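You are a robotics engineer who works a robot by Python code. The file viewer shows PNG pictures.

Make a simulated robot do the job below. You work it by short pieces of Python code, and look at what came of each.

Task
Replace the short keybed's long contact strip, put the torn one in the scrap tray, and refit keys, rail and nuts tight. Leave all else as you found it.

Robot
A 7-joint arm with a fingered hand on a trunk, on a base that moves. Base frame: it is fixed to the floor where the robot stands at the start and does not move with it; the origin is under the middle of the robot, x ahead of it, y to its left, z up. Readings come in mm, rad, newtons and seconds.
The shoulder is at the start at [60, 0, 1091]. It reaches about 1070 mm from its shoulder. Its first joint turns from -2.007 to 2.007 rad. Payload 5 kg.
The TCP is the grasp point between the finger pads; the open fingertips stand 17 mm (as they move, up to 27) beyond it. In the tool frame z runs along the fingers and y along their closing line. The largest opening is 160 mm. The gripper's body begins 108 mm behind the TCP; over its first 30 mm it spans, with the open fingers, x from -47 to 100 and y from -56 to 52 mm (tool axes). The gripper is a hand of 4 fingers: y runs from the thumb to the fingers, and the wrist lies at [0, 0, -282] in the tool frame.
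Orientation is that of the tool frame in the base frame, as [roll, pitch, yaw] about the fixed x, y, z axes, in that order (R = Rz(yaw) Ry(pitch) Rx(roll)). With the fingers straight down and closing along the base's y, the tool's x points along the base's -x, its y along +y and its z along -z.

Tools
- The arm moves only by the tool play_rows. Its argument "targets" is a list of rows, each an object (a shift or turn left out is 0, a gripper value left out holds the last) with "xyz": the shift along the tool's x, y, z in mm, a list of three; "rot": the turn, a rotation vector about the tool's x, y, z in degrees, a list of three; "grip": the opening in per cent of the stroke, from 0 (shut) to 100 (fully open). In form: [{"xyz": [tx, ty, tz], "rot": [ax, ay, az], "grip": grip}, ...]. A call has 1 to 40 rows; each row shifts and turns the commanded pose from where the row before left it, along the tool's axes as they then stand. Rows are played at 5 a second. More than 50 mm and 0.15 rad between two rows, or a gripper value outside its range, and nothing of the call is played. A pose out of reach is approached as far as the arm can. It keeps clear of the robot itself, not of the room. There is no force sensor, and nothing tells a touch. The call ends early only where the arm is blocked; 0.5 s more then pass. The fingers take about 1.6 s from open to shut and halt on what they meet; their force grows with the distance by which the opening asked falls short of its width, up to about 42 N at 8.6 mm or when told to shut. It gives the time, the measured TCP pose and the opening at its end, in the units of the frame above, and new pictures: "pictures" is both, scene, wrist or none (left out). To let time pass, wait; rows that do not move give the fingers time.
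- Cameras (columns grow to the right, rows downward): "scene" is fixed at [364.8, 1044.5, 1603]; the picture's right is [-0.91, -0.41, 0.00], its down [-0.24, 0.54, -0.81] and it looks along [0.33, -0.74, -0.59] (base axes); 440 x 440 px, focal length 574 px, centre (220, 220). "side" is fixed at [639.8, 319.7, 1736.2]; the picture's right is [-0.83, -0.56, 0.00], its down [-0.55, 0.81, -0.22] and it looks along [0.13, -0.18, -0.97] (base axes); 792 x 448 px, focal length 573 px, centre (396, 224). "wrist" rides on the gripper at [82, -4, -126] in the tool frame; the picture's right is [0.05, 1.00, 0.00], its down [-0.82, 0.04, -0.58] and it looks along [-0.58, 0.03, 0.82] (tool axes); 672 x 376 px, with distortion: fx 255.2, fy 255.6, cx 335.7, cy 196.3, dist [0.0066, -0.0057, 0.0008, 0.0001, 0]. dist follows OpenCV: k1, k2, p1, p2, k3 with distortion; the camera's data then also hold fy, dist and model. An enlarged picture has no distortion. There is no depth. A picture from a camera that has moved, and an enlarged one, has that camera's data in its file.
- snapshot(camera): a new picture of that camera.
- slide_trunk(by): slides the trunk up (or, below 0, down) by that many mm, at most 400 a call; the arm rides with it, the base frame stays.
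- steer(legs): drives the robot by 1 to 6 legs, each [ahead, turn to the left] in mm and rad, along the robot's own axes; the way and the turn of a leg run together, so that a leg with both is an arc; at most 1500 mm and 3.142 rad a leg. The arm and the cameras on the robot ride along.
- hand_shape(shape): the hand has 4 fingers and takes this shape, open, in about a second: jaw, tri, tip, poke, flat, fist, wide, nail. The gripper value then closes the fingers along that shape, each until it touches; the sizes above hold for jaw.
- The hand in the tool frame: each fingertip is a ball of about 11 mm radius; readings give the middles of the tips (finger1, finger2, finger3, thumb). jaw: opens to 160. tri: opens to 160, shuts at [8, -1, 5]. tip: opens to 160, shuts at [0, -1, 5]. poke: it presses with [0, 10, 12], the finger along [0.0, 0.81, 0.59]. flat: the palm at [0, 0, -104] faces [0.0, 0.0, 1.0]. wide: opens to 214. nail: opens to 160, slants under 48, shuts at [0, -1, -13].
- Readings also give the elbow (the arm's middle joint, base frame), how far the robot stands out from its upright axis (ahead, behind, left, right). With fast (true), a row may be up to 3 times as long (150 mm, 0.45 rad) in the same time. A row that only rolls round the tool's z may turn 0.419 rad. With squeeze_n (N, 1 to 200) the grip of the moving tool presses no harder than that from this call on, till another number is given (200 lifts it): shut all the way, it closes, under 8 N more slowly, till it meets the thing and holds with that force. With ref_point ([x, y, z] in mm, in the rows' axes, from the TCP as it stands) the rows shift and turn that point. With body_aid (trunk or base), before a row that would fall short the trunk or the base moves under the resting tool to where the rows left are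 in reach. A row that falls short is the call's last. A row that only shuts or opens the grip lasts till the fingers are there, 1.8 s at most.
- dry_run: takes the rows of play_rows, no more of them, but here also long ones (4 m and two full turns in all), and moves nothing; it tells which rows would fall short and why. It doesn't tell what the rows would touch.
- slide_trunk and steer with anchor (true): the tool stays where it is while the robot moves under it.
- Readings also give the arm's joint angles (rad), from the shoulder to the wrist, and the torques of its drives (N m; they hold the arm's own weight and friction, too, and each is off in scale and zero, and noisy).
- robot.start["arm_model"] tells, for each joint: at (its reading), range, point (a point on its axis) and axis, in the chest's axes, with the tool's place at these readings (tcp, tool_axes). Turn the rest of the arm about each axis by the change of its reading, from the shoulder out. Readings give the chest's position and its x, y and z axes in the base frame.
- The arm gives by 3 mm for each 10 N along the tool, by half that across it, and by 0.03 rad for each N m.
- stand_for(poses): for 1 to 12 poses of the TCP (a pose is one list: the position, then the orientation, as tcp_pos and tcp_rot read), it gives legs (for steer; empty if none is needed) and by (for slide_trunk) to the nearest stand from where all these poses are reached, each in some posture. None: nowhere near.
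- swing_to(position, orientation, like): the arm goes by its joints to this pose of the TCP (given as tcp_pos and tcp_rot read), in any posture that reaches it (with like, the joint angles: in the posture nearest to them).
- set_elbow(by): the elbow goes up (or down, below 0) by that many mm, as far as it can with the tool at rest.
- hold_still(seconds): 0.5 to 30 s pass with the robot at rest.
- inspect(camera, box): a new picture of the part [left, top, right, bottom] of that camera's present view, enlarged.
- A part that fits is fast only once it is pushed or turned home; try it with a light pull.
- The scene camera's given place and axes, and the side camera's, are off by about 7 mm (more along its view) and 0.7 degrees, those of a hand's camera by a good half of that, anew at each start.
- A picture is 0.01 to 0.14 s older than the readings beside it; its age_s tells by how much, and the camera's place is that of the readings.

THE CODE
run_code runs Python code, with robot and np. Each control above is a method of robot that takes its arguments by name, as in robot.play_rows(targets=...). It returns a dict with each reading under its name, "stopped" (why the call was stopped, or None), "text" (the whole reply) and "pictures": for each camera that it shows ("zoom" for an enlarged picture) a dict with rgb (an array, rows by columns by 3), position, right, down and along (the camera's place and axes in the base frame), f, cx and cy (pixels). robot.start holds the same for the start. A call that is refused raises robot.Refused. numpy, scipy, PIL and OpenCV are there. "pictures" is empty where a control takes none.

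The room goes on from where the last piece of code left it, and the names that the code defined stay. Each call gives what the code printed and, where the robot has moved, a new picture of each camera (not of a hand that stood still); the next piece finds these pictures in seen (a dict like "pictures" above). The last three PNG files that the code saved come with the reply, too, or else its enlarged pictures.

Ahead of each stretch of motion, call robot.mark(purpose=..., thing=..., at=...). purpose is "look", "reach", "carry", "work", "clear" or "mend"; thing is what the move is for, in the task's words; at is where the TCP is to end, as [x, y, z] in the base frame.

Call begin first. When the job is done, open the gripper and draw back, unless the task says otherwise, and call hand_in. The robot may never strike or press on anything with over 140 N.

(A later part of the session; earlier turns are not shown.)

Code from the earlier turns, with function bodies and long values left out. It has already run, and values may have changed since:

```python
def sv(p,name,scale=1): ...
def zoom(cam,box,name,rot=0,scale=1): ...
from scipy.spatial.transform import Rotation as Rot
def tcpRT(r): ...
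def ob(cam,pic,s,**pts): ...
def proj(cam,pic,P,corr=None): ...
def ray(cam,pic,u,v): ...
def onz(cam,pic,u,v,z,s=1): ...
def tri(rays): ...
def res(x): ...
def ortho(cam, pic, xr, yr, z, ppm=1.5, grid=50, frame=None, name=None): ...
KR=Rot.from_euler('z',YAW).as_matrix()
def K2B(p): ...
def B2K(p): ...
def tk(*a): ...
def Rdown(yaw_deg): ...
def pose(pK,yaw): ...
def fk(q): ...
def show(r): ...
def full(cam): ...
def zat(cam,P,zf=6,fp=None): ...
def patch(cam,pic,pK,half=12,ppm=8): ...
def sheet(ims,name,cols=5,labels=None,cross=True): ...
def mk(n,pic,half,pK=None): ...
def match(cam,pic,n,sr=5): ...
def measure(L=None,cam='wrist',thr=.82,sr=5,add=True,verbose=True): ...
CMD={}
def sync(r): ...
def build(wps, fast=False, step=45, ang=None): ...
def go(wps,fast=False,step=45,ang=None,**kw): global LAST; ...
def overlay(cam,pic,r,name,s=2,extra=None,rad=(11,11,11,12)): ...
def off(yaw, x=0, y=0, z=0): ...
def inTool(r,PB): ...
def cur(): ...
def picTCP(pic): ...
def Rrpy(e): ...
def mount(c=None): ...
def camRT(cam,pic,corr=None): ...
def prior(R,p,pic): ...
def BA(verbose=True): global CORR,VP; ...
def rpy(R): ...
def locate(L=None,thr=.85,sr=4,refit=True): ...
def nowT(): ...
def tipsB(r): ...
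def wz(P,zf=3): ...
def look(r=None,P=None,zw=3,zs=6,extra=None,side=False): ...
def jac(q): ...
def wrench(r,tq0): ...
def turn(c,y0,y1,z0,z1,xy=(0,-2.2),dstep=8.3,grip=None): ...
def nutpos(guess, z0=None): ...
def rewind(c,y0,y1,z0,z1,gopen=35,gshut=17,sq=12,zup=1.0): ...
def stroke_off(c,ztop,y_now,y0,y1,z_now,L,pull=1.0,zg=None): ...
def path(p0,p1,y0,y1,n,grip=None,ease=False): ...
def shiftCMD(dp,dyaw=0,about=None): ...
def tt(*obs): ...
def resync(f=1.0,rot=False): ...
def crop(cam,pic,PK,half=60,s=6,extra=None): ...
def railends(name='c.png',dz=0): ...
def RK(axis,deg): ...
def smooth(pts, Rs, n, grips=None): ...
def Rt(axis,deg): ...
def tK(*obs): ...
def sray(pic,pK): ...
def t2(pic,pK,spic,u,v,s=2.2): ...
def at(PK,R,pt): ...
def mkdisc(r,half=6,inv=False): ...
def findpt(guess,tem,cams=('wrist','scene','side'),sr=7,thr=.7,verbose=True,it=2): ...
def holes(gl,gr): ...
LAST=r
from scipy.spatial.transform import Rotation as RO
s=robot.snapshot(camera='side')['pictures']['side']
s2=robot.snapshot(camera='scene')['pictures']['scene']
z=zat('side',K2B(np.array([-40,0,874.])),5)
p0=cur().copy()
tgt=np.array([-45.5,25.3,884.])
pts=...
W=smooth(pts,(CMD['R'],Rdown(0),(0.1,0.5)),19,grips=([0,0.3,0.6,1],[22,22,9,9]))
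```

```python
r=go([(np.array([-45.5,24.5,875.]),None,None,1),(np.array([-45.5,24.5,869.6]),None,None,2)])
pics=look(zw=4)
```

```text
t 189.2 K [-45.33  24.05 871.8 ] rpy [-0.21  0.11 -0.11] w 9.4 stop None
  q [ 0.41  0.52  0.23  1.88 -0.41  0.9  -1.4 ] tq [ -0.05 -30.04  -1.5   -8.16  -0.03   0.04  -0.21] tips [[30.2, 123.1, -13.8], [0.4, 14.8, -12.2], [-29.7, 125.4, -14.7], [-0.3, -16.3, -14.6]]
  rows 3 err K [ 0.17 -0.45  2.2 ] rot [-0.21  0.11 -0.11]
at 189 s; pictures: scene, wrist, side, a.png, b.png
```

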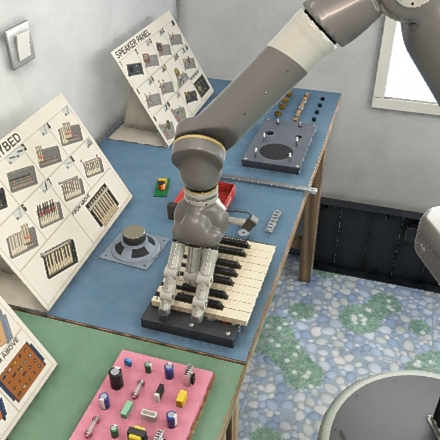

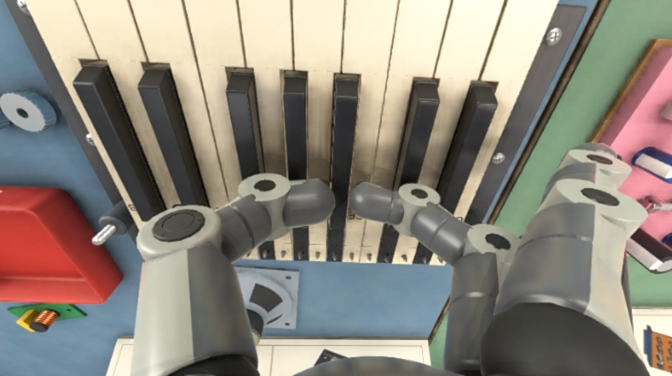

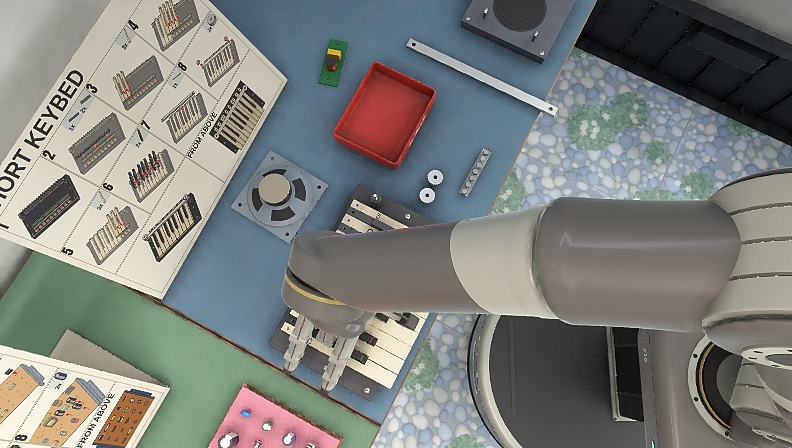

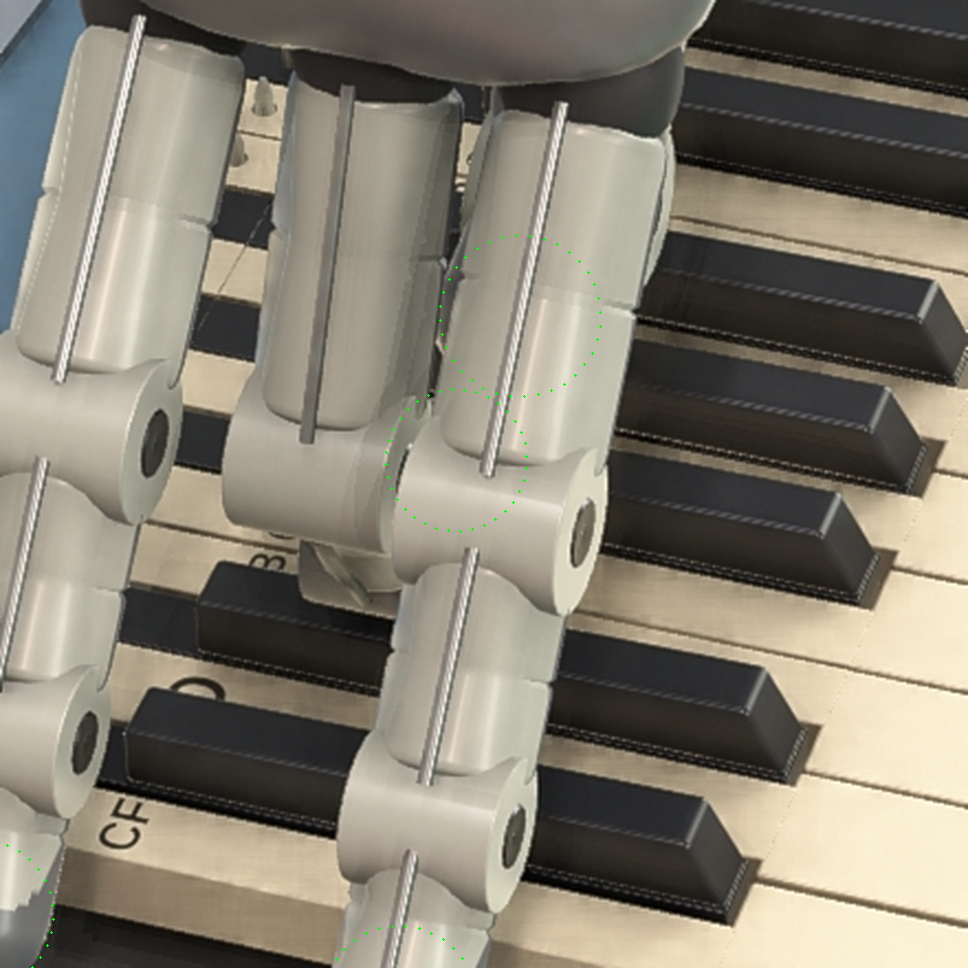

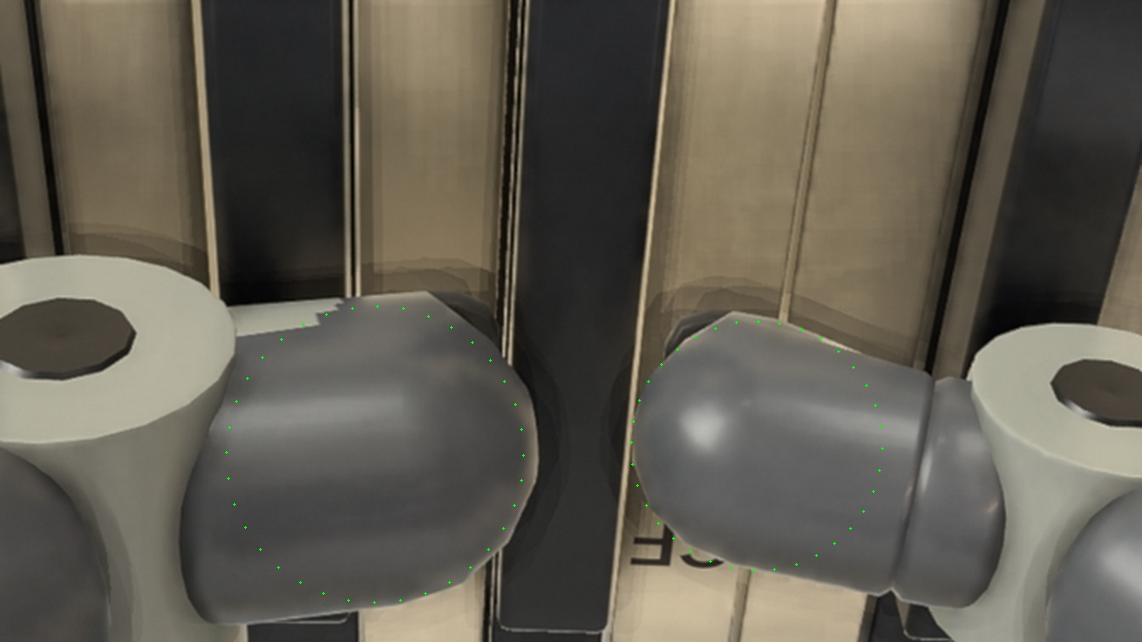

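```python
Rf=Rdown(0)@Rt('x',4)
print(off(Rf,0,-31,0))
r=go([(np.array([-45.5,24.9,869.8]),Rf,None,1),(None,None,0,1)],squeeze_n=6)
robot.mark(purpose="carry",thing="black key F#",at=[float(x) for x in K2B(np.array([-119,-388,838.]))])
r=go([(np.array([-45.5,24.9,874.]),None,0,1),(np.array([-45.5,24.9,880.]),None,0,1)])
pics=look(zw=3,zs=4)
```

```text
[ -0.   -30.92   2.16]
t 190.5 K [-45.93  26.74 870.5 ] rpy [-3.7   0.17 -0.05] w 4.1 stop None
  q [ 0.34  0.53  0.2   1.86 -0.47  0.94 -1.34] tq [  0.91 -32.3   -1.73  -8.07  -0.19   0.23  -0.29] tips [[30.0, 108.4, -1.6], [0.2, 11.5, -11.1], [-30.2, 113.7, -6.2], [-0.1, -14.4, -13.6]]
  rows 2 err K [-0.43  1.84  0.7 ] rot [ 0.3   0.17 -0.05]
t 191.4 K [-44.44  25.66 880.3 ] rpy [-3.93 -0.06  0.24] w 3.6 stop None
  q [ 0.34  0.51  0.2   1.86 -0.48  0.95 -1.36] tq [  1.74 -33.85  -1.88  -9.13  -0.22   0.01  -0.15] tips [[29.9, 102.0, 2.6], [0.2, 11.5, -11.1], [-30.9, 102.1, 1.3], [-0.1, -14.4, -13.6]]
  rows 2 err K [1.06 0.76 0.3 ] rot [ 0.07 -0.06  0.24]
at 191 s; pictures: scene, wrist, side, a.png, b.png
```

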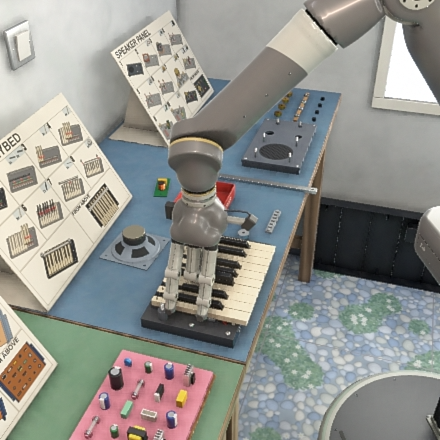

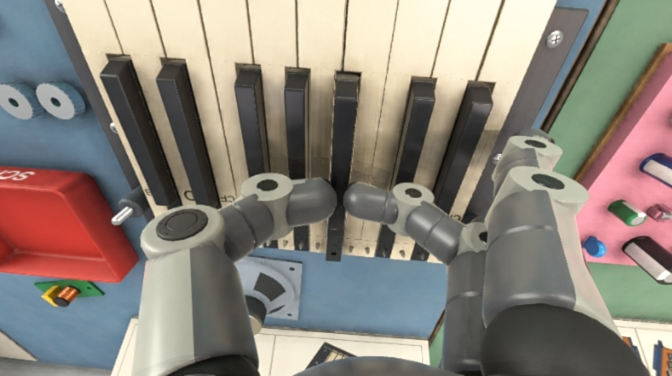

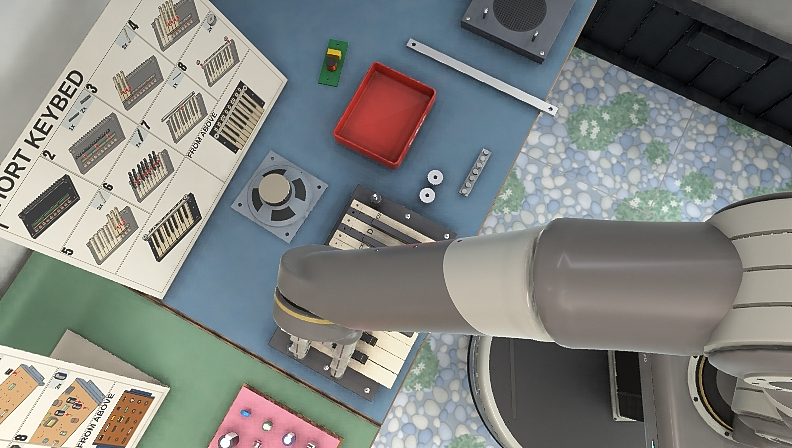

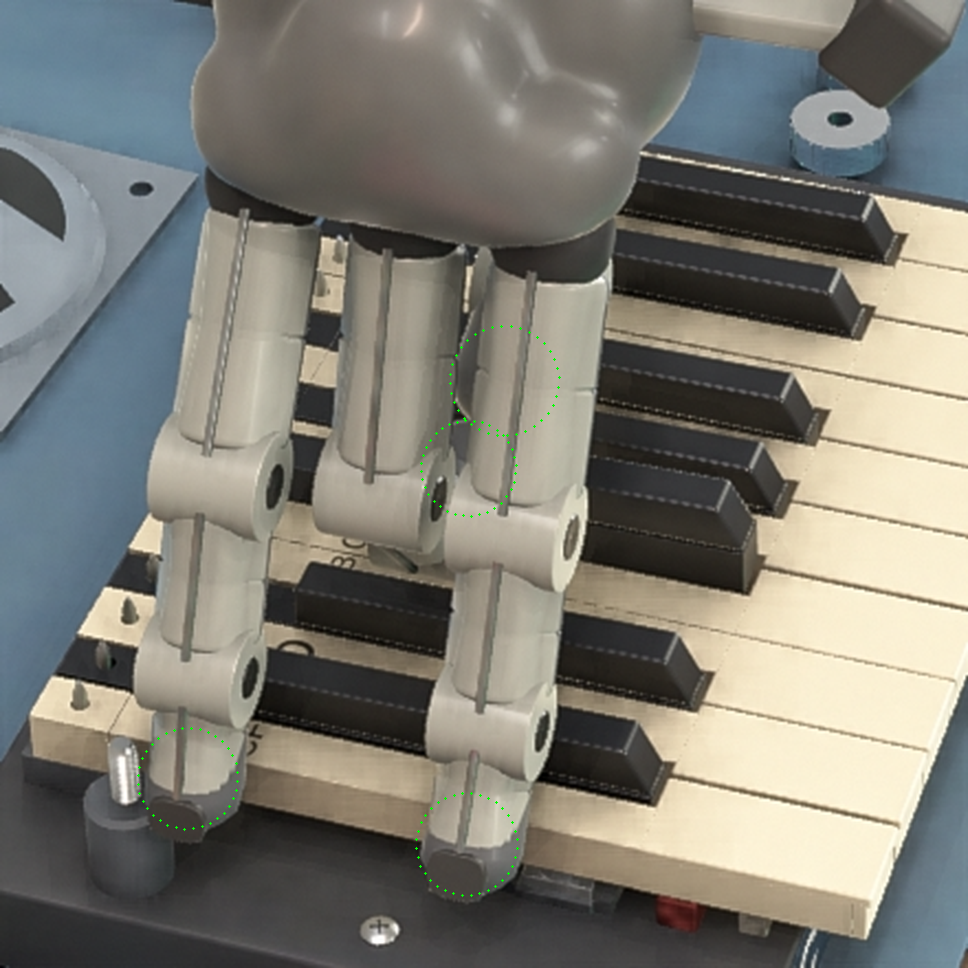

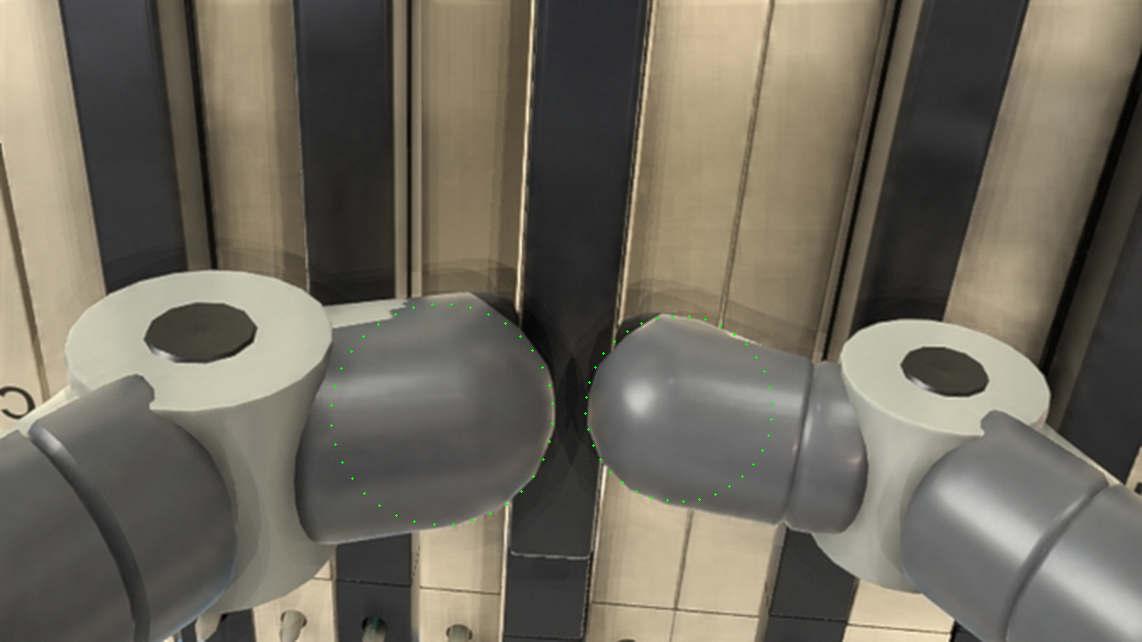

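```python
p0=cur().copy()
pts=[p0,p0+[0,0,14],np.array([-48,10,910]),np.array([-75,-140,914]),np.array([-112,-330,895]),np.array([-119,-380,865]),np.array([-119,-385,845])]
W=smooth(pts,(CMD['R'],Rdown(0)@Rt('x',1),(0.3,0.8)),20)
W=[(p0+[0,0,6],None,None,1)]+[w for w in W]
pts=[p0+[0,0,12]]+pts[2:]
pts.insert(1,p0+[0,0,22])
W=[(p0+[0,0,6],None,None,1),(p0+[0,0,12],None,None,1)]+smooth(pts,(CMD['R'],Rdown(0)@Rt('x',1),(0.3,0.8)),18)
for w in W: print(np.round(w[0],1),w[2])
r=go(W)
pics=look(zw=2,zs=5)
```

```text
[-45.5  24.9 886. ] None
[-45.5  24.9 892. ] None
[-46.1  21.2 898.9] None
[-47.8  11.5 906.8] None
[-51.   -6.8 910.3] None
[-55.3 -30.3 911.1] None
[-60.1 -57.4 911.8] None
[-65.5 -87.3 912.6] None
[ -71.2 -119.1  913.4] None
[ -77.4 -152.3  912.7] None
[ -84.  -186.1  909.4] None
[ -90.5 -219.8  906. ] None
[ -97.  -252.8  902.7] None
[-103.1 -284.5  899.6] None
[-108.9 -314.   896.4] None
[-113.3 -339.4  888.8] None
[-116.2 -360.   876.9] None
[-118.2 -375.   865.4] None
[-118.9 -382.1  853.5] None
[-119. -385.  845.] None
t 195.9 K [-118.37 -384.61  845.7 ] rpy [-1.35  0.11 -0.16] w 3.6 stop None
  q [ 1.11  0.52  0.09  1.94 -0.31  0.79 -2.24] tq [ -0.07 -33.75  -1.82  -8.72  -0.05   0.1   -0.19] tips [[29.6, 100.8, 3.3], [0.2, 11.5, -11.1], [-29.8, 96.1, 3.5], [-0.1, -14.4, -13.6]]
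  rows 20 err K [0.63 0.39 0.7 ] rot [-0.35  0.12 -0.16]
at 196 s; pictures: scene, wrist, side, a.png, b.png
```

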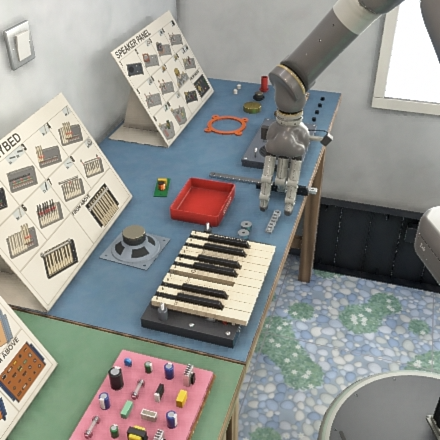

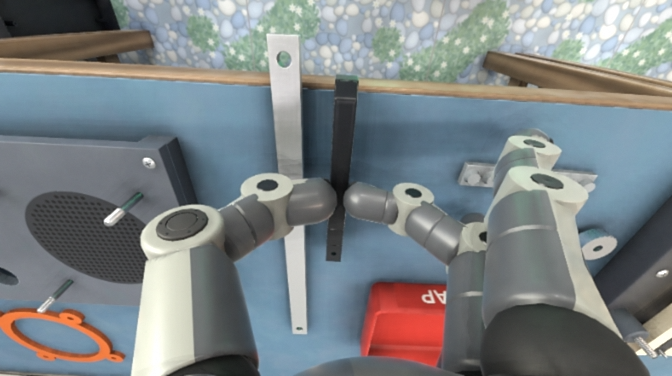

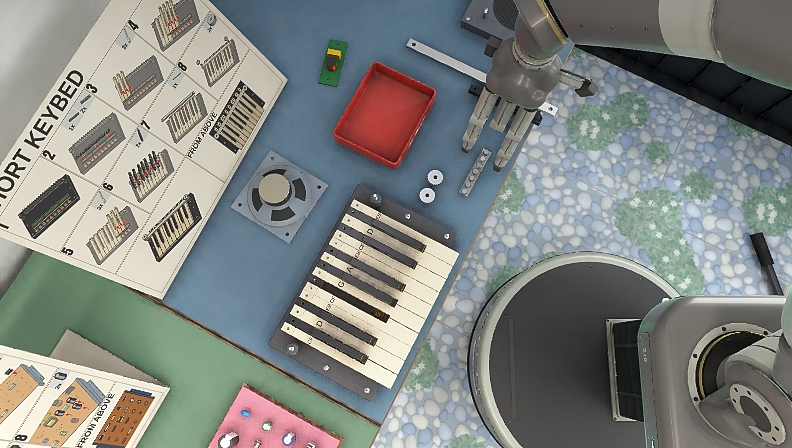

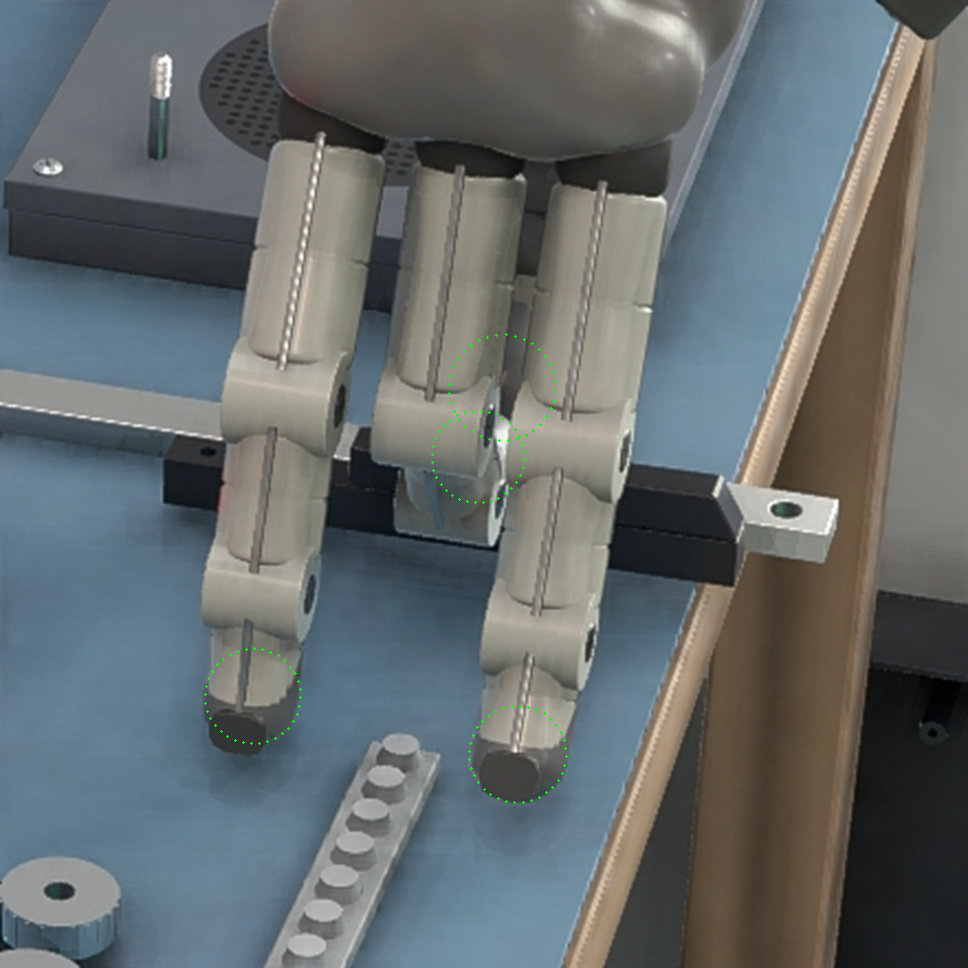

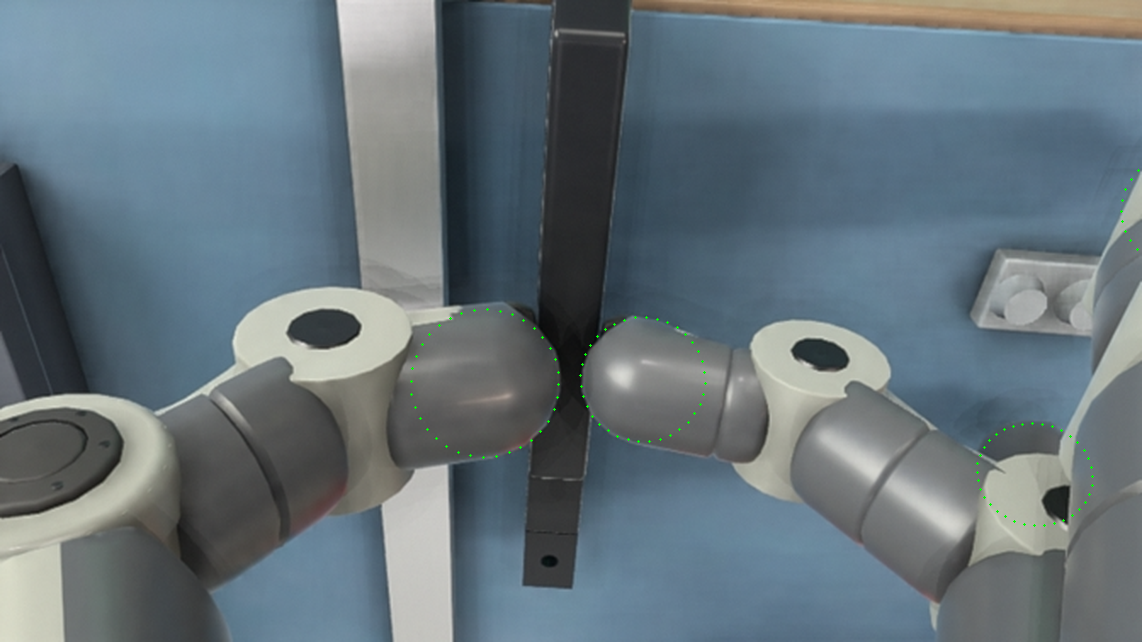

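```python
def Rr(yaw,roll=0,pitch=0): return Rdown(yaw)@Rt('x',-roll)@Rt('y',pitch)
def fly(pts,o0,o1,ab,n,grips=None,abr=None):
    W=smooth(pts,(Rr(*o0),Rr(*o0),(0,1)),n,grips=grips); out=[]
    def ss(t,ab,k=0.5):
        s=min(1,max(0,(t-ab[0])/(ab[1]-ab[0]))); return (1-k)*s+k*s*s*(3-2*s)
    for i,w in enumerate(W):
        t=(i+1)/n; s=ss(t,ab,0.35); s2=ss(t,abr or ab)
        o=[o0[0]+(o1[0]-o0[0])*s]+[a+(b-a)*s2 for a,b in zip(o0[1:],o1[1:])]
        out.append((w[0],Rr(*o),w[2],1))
    return out
def show(W):
    pp=cur();Rq=CMD['R']
    for w in W:
        p=pp if w[0] is None else w[0]; Rw=Rq if w[1] is None else (Rdown(w[1]) if np.isscalar(w[1]) else w[1])
        print(np.round(p,1),round(float(np.linalg.norm(p-pp)),1),round(np.degrees(np.linalg.norm(RO.from_matrix(Rq.T@Rw).as_rotvec())),1),None if w[2] is None else round(w[2],1)); pp=p;Rq=Rw
r=go([(np.array([-119,-385,839.5]),None,None,1),(np.array([-119,-385,836.5]),None,None,1)])
robot.mark(purpose="clear",thing="black key F#",at=[float(x) for x in K2B(np.array([-119,-385,860.]))])
r=go([(None,None,10,1)])
p0=cur().copy()
r=go([(p0+[0,0,8],None,None,1),(p0+[0,0,22],None,None,1)])
pics=look(zw=2,zs=5)
```

```text
Traceback (most recent call last):
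  File "code85", line 16, in <module>
    r=go([(np.array([-119,-385,839.5]),None,None,1),(np.array([-119,-385,836.5]),None,None,1)])
  File "code17", line 64, in go
    CMD.update(R=R,p=p,g=g); show(r)
                             ~~~~^^^
  File "code85", line 14, in show
    p=pp if w[0] is None else w[0]; Rw=Rq if w[1] is None else (Rdown(w[1]) if np.isscalar(w[1]) else w[1])
                                                                ~~~~~^^^^^^
  File "code13", line 5, in Rdown
    return Rot.from_euler('z',YAW+np.radians(yaw_deg)).as_matrix()@np.diag([-1.,1,-1])
                                  ~~~~~~~~~~^^^^^^^^^
TypeError: ufunc 'radians' not supported for the input types, and the inputs could not be safely coerced to any supported types according to the casting rule ''safe''
at 197 s; pictures: scene, wrist, side
```

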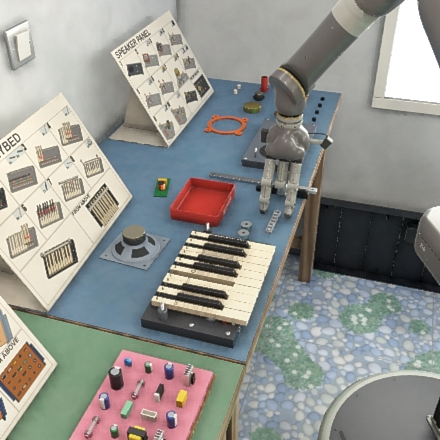

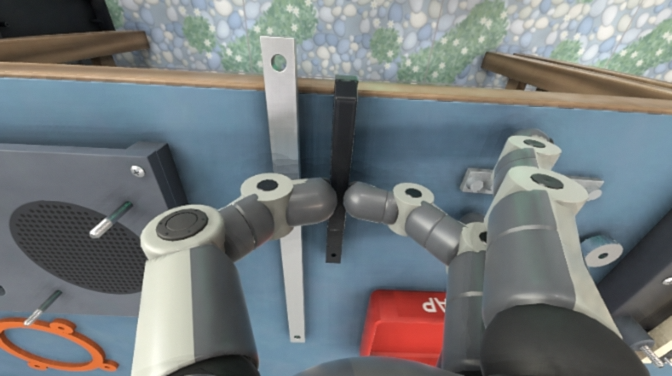

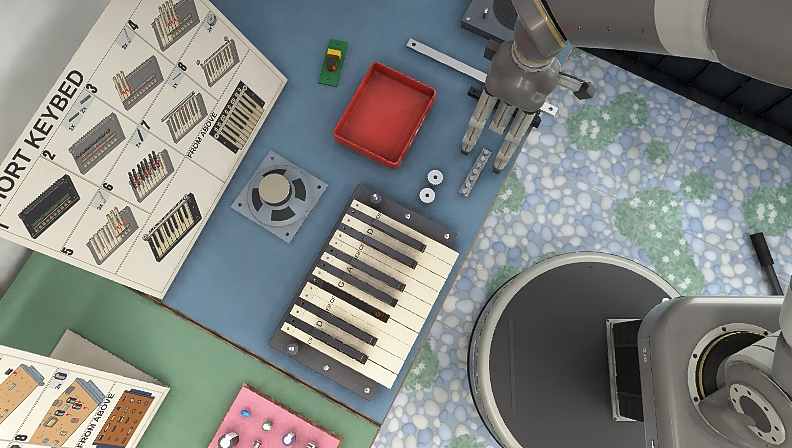

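```python
showW=show
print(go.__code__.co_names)
import dis,io
b=io.StringIO(); dis.dis(go,file=b); t=b.getvalue(); i=t.find('show'); print(t[i-900:i+2500])
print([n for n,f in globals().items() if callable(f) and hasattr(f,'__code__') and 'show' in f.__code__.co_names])
print(LAST['time'],LAST.keys())
```

```text
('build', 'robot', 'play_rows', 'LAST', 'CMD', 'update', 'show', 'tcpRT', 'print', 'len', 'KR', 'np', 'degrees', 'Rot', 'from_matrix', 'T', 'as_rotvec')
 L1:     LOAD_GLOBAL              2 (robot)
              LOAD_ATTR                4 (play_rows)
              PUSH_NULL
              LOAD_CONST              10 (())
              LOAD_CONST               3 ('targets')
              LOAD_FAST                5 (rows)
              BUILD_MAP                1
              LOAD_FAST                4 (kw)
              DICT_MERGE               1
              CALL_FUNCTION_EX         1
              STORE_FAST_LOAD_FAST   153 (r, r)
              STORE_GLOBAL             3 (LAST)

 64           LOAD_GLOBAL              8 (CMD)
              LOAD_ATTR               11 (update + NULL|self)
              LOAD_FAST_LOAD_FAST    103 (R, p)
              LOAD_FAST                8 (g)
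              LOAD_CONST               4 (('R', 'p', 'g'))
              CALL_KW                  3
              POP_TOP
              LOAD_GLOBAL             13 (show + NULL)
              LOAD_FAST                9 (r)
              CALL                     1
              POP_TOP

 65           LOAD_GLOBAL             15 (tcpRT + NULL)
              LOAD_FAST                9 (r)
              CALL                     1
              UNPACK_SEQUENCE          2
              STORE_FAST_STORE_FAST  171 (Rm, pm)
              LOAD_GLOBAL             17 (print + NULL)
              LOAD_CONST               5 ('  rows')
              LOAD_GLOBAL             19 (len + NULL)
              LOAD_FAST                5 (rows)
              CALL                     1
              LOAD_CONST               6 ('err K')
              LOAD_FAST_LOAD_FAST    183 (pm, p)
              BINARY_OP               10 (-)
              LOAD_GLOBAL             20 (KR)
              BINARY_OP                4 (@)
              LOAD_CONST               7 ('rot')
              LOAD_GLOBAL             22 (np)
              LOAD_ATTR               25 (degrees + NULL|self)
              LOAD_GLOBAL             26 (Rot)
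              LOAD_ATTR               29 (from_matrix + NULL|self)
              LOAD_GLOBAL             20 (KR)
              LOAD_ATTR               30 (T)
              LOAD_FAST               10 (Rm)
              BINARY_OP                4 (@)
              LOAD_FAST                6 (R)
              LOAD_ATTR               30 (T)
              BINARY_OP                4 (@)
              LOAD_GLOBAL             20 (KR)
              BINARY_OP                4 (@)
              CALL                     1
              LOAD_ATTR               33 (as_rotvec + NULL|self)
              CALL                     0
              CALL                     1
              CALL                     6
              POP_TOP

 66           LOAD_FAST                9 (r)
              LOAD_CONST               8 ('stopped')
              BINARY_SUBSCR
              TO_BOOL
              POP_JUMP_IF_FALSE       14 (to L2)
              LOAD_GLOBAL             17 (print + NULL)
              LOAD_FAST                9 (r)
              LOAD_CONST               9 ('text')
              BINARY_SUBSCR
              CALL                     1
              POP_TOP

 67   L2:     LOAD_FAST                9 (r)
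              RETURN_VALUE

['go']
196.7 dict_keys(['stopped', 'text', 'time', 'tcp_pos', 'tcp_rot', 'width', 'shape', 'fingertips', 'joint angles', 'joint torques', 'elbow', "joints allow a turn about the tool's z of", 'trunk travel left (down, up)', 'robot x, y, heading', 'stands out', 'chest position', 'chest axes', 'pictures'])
at 197 s; pictures: none, as the robot has not moved
```

```python
def show(r):
    Rm,pm=tcpRT(r)
    e=np.degrees(Rot.from_matrix(KR.T@Rm@np.diag([-1.,1,-1])).as_euler('xyz'))
    print('t',r['time'],'K',np.round(B2K(pm),2),'rpy',np.round(e,2),'w',r['width'],'stop',r['stopped'])
    print('  q',np.round(r['joint angles'],2),'tq',np.round(r['joint torques'],2),'tips',r['fingertips'])
show(LAST)
robot.mark(purpose="clear",thing="black key F#",at=[float(x) for x in K2B(np.array([-119,-385,860.]))])
p0=cur().copy()
r=go([(None,None,10,1),(p0+[0,0,7],None,None,1),(p0+[0,0,20],None,None,1)])
pics=look(zw=2,zs=5)
```

```text
t 196.7 K [-118.17 -384.63  836.8 ] rpy [-0.95  0.23 -0.16] w 3.7 stop None
  q [ 1.11  0.54  0.09  1.94 -0.3   0.77 -2.25] tq [  0.83 -32.32  -2.31  -7.66  -0.08   0.29  -0.28] tips [[29.6, 100.8, 3.3], [0.2, 11.5, -11.1], [-29.8, 96.1, 3.5], [-0.1, -14.4, -13.6]]
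t 198.2 K [-118.54 -384.28  857.8 ] rpy [-0.95  0.23 -0.16] w 10.0 stop None
  q [ 1.12  0.5   0.09  1.93 -0.31  0.82 -2.26] tq [  0.32 -33.04  -2.15  -9.41  -0.11   0.35  -0.17] tips [[30.1, 125.0, -15.4], [0.4, 16.0, -12.0], [-29.7, 124.1, -14.1], [-0.5, -17.3, -13.8]]
  rows 3 err K [0.46 0.72 1.3 ] rot [ 0.05  0.23 -0.16]
at 198 s; pictures: scene, wrist, side, a.png, b.png
```

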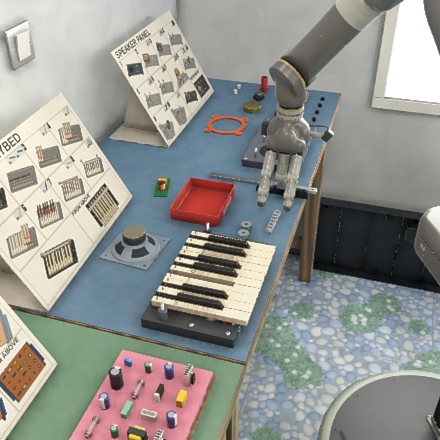

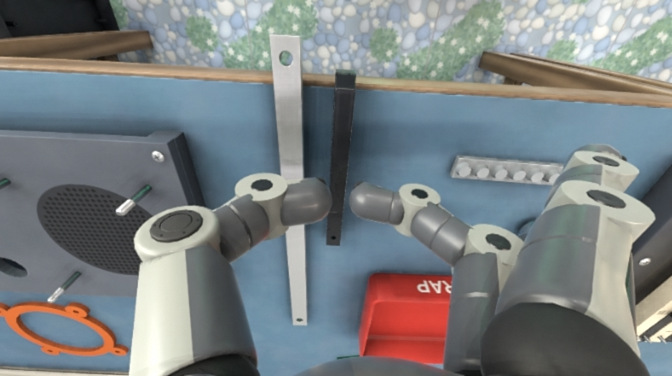

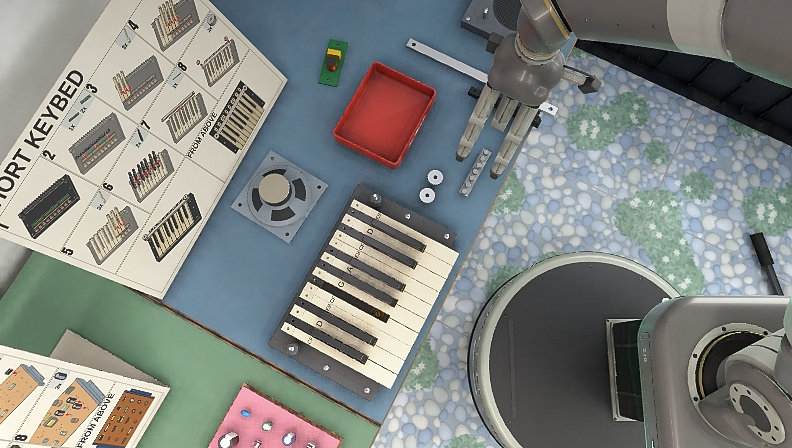

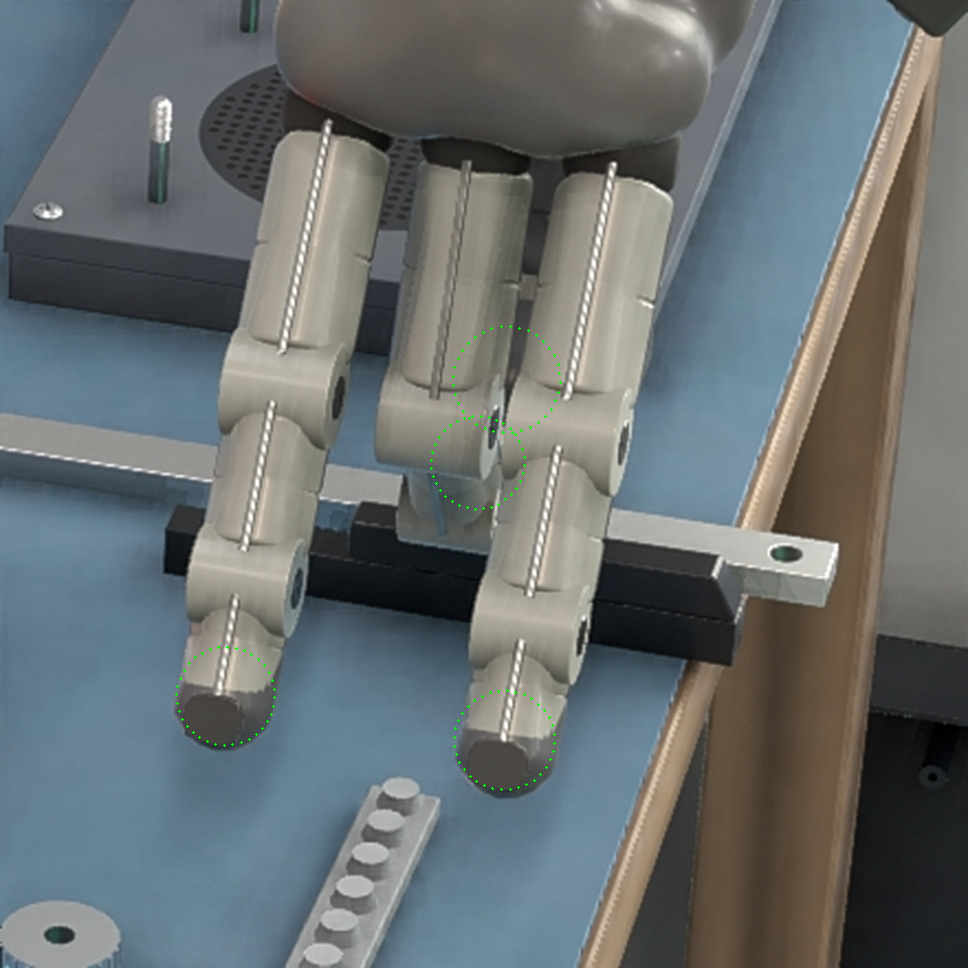

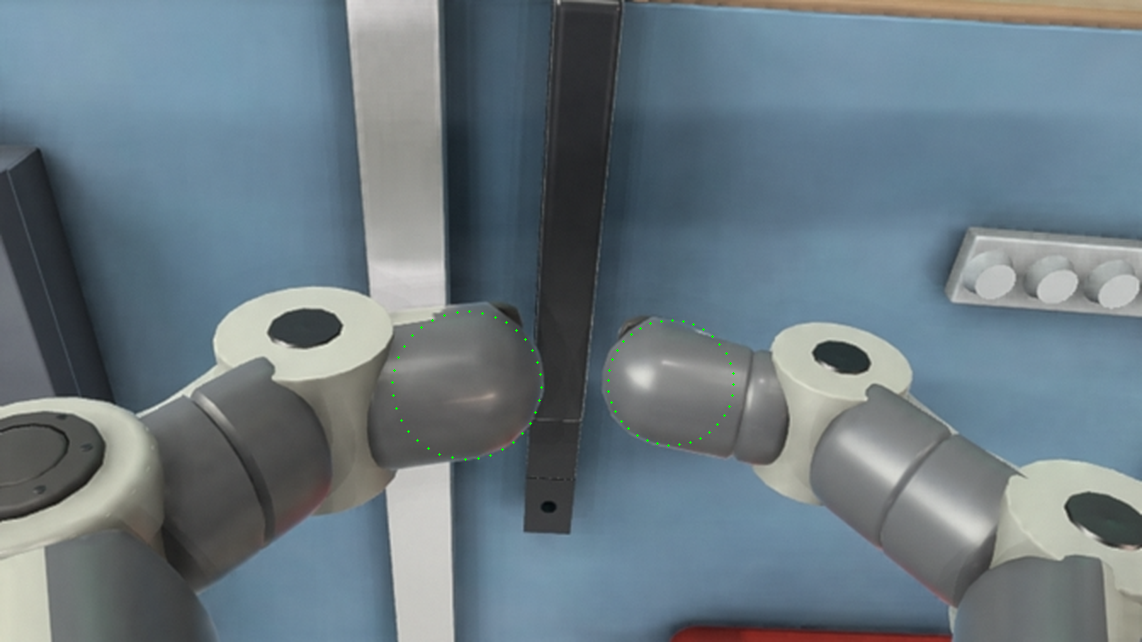

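```python
z=zat('side',K2B(np.array([-70,20,853.])),6)
ortho('side',z,(-140,20),(-10,60),850,ppm=7,grid=10,frame=K2B,name='c.png')
p0=cur().copy()
tgt=np.array([-45.5,-1.7,882.])
robot.mark(purpose="reach",thing="black key G#",at=[float(x) for x in K2B(np.array([-45.5,-1.7,870.3]))])
pts=[p0,np.array([-116,-370,890]),np.array([-85,-220,920]),np.array([-52,-40,912]),np.array([-45.5,-4,896]),tgt]
W=fly(pts,(0,-1),(-180,12),(0.04,0.92),25,abr=(0.5,0.9))
showW(W)
r=go(W)
pics=look(zw=4)
```

```text
[-118.5 -382.6  861.8] 5.8 0.0 None
[-117.8 -379.   869.6] 8.6 5.7 None
[-116.8 -373.9  879.1] 10.9 6.4 None
[-115.1 -365.6  887.9] 12.2 7.0 None
[-112.3 -352.3  893.3] 14.6 7.6 None
[-108.9 -335.6  896.9] 17.4 8.1 None
[-105.1 -317.1  900.6] 19.2 8.5 None
[-101.  -297.4  904.5] 20.6 8.9 None
[ -96.7 -276.6  908.7] 21.7 9.2 None
[ -92.2 -254.9  913. ] 22.5 9.4 None
[ -87.6 -232.6  917.3] 23.1 9.5 None
[ -83.2 -209.8  919.2] 23.4 9.6 None
[ -78.9 -186.6  918.5] 23.6 9.6 None
[ -74.6 -163.5  917.5] 23.5 9.6 None
[ -70.5 -140.7  916.5] 23.2 9.5 None
[ -66.4 -118.6  915.5] 22.5 9.3 None
[-62.5 -97.3 914.5] 21.7 9.0 None
[-58.8 -77.1 913.6] 20.6 8.7 None
[-55.3 -58.2 912.7] 19.2 8.3 None
[-52.2 -41.3 910.5] 17.4 7.8 None
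[-49.6 -26.8 905.8] 15.5 7.2 None
[-47.6 -15.2 900. ] 13.1 6.5 None
[-46.3  -7.7 893.4] 10.1 5.7 None
[-45.7  -3.7 886.9] 7.7 0.0 None
[-45.5  -1.7 882. ] 5.3 0.0 None
t 206.1 K [-46.54  -0.67 882.1 ] rpy [ 12.18   0.11 179.97] w 10.0 stop None
  q [-0.22  0.56 -0.46  1.85 -0.22  0.99  1.57] tq [  0.05 -33.7   -4.94  -9.25  -0.27  -0.01  -0.26] tips [[29.6, 124.0, -13.6], [0.4, 16.0, -12.0], [-30.7, 124.1, -15.2], [-0.5, -17.3, -13.8]]
  rows 37 err K [-1.04  1.03  0.1 ] rot [-0.18 -0.11 -0.03]
at 206 s; pictures: scene, wrist, side, c.png, a.png, b.png
```

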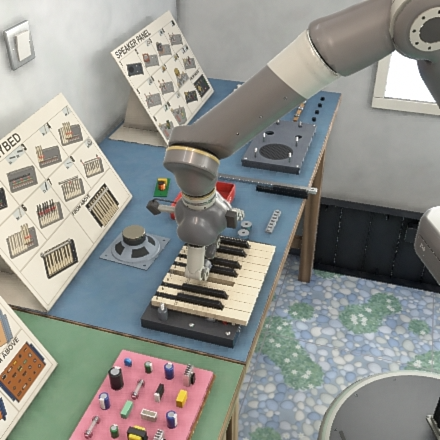

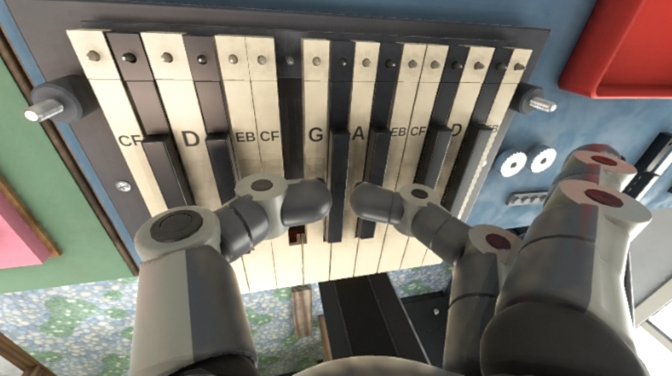

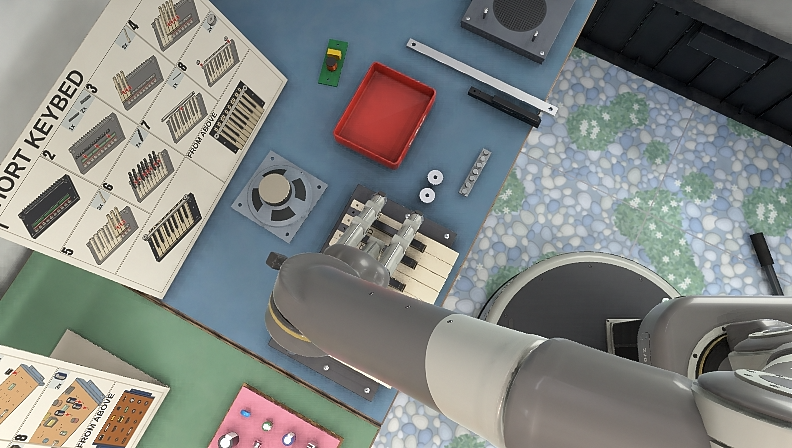

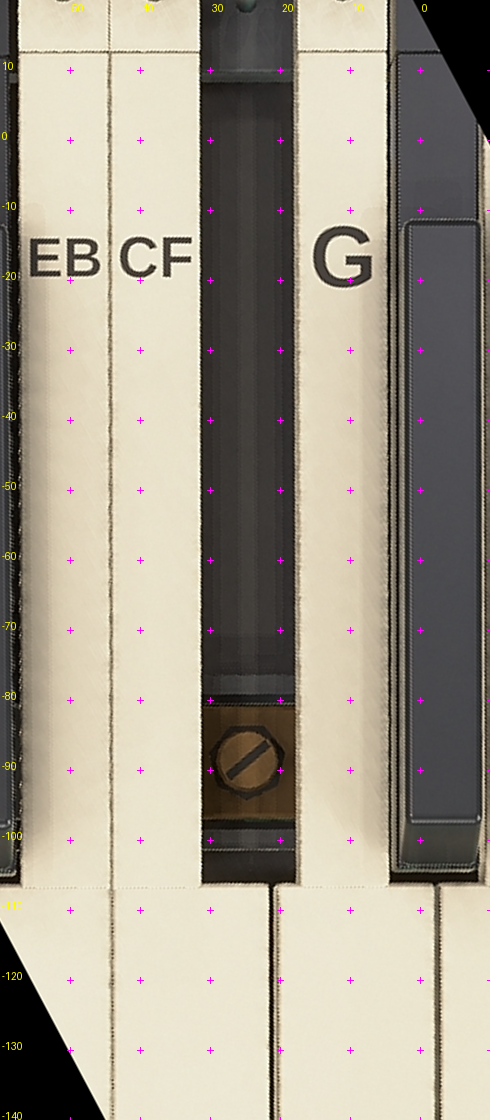

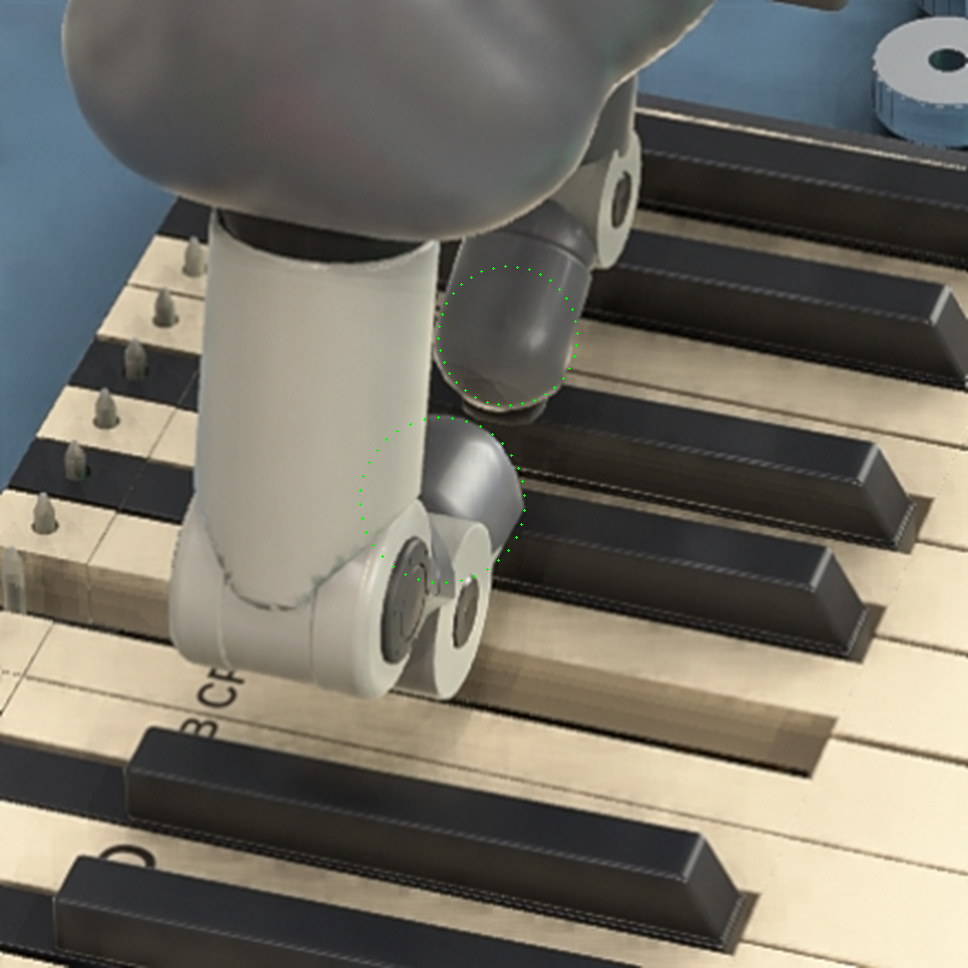

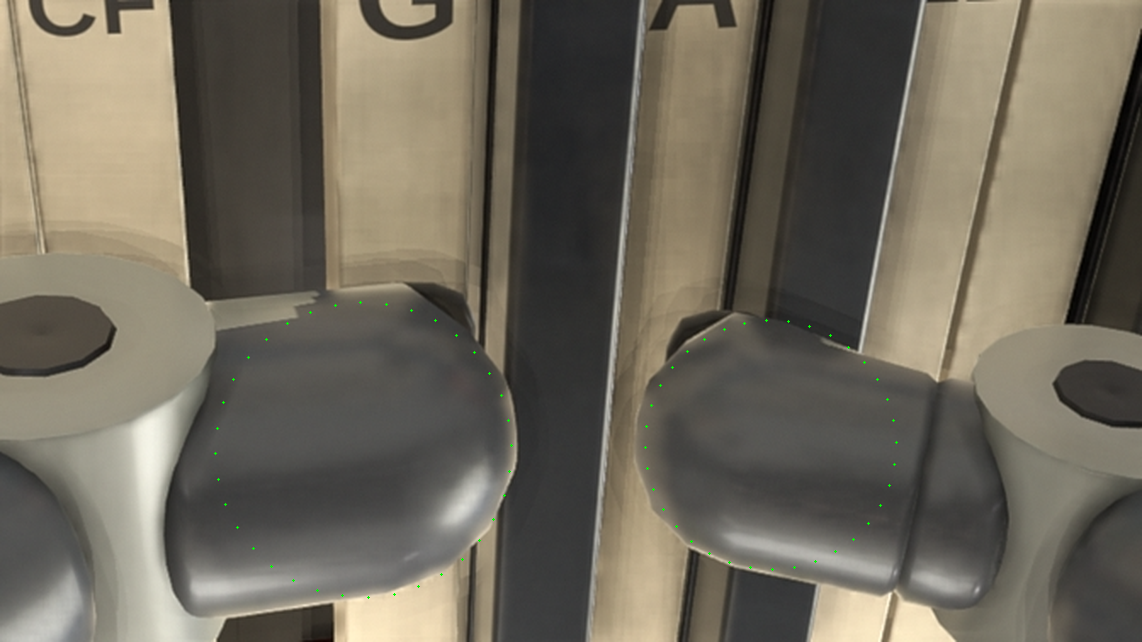

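```python
g=np.array([-45.3,-2.0,869.6])
r=go([(g+[0,0,6],None,None,1),(g,None,None,1),(None,None,0,1)],squeeze_n=6)
robot.mark(purpose="carry",thing="black key G#",at=[float(x) for x in K2B(np.array([-119,-354,837.]))])
r=go([(g+[0,0,5],None,0,1),(g+[0,0,12],None,0,1),(g+[0,0,20],None,0,1)])
pics=look(zw=2,zs=5)
```

```text
t 207.9 K [-45.64  -1.58 870.5 ] rpy [ 12.07   0.23 179.97] w 4.7 stop None
  q [-0.21  0.58 -0.46  1.85 -0.2   0.96  1.57] tq [  0.55 -32.55  -4.88  -8.85  -0.28   0.15  -0.27] tips [[30.2, 107.9, -1.0], [0.2, 12.0, -12.0], [-30.4, 113.7, -5.5], [0.4, -15.7, -14.5]]
  rows 3 err K [-0.34  0.42  0.9 ] rot [-0.07 -0.23 -0.03]
t 208.9 K [-45.34  -1.61 890.7 ] rpy [  12.07    0.23 -179.97] w 4.4 stop None
  q [-0.22  0.54 -0.47  1.84 -0.22  1.    1.56] tq [  0.53 -32.13  -5.01  -9.39  -0.41   0.23  -0.27] tips [[30.1, 105.2, 1.1], [0.2, 12.0, -12.0], [-29.9, 96.0, 3.8], [0.4, -15.7, -14.5]]
  rows 3 err K [-0.04  0.39  1.1 ] rot [-0.07 -0.23  0.03]
at 209 s; pictures: scene, wrist, side, a.png, b.png
```

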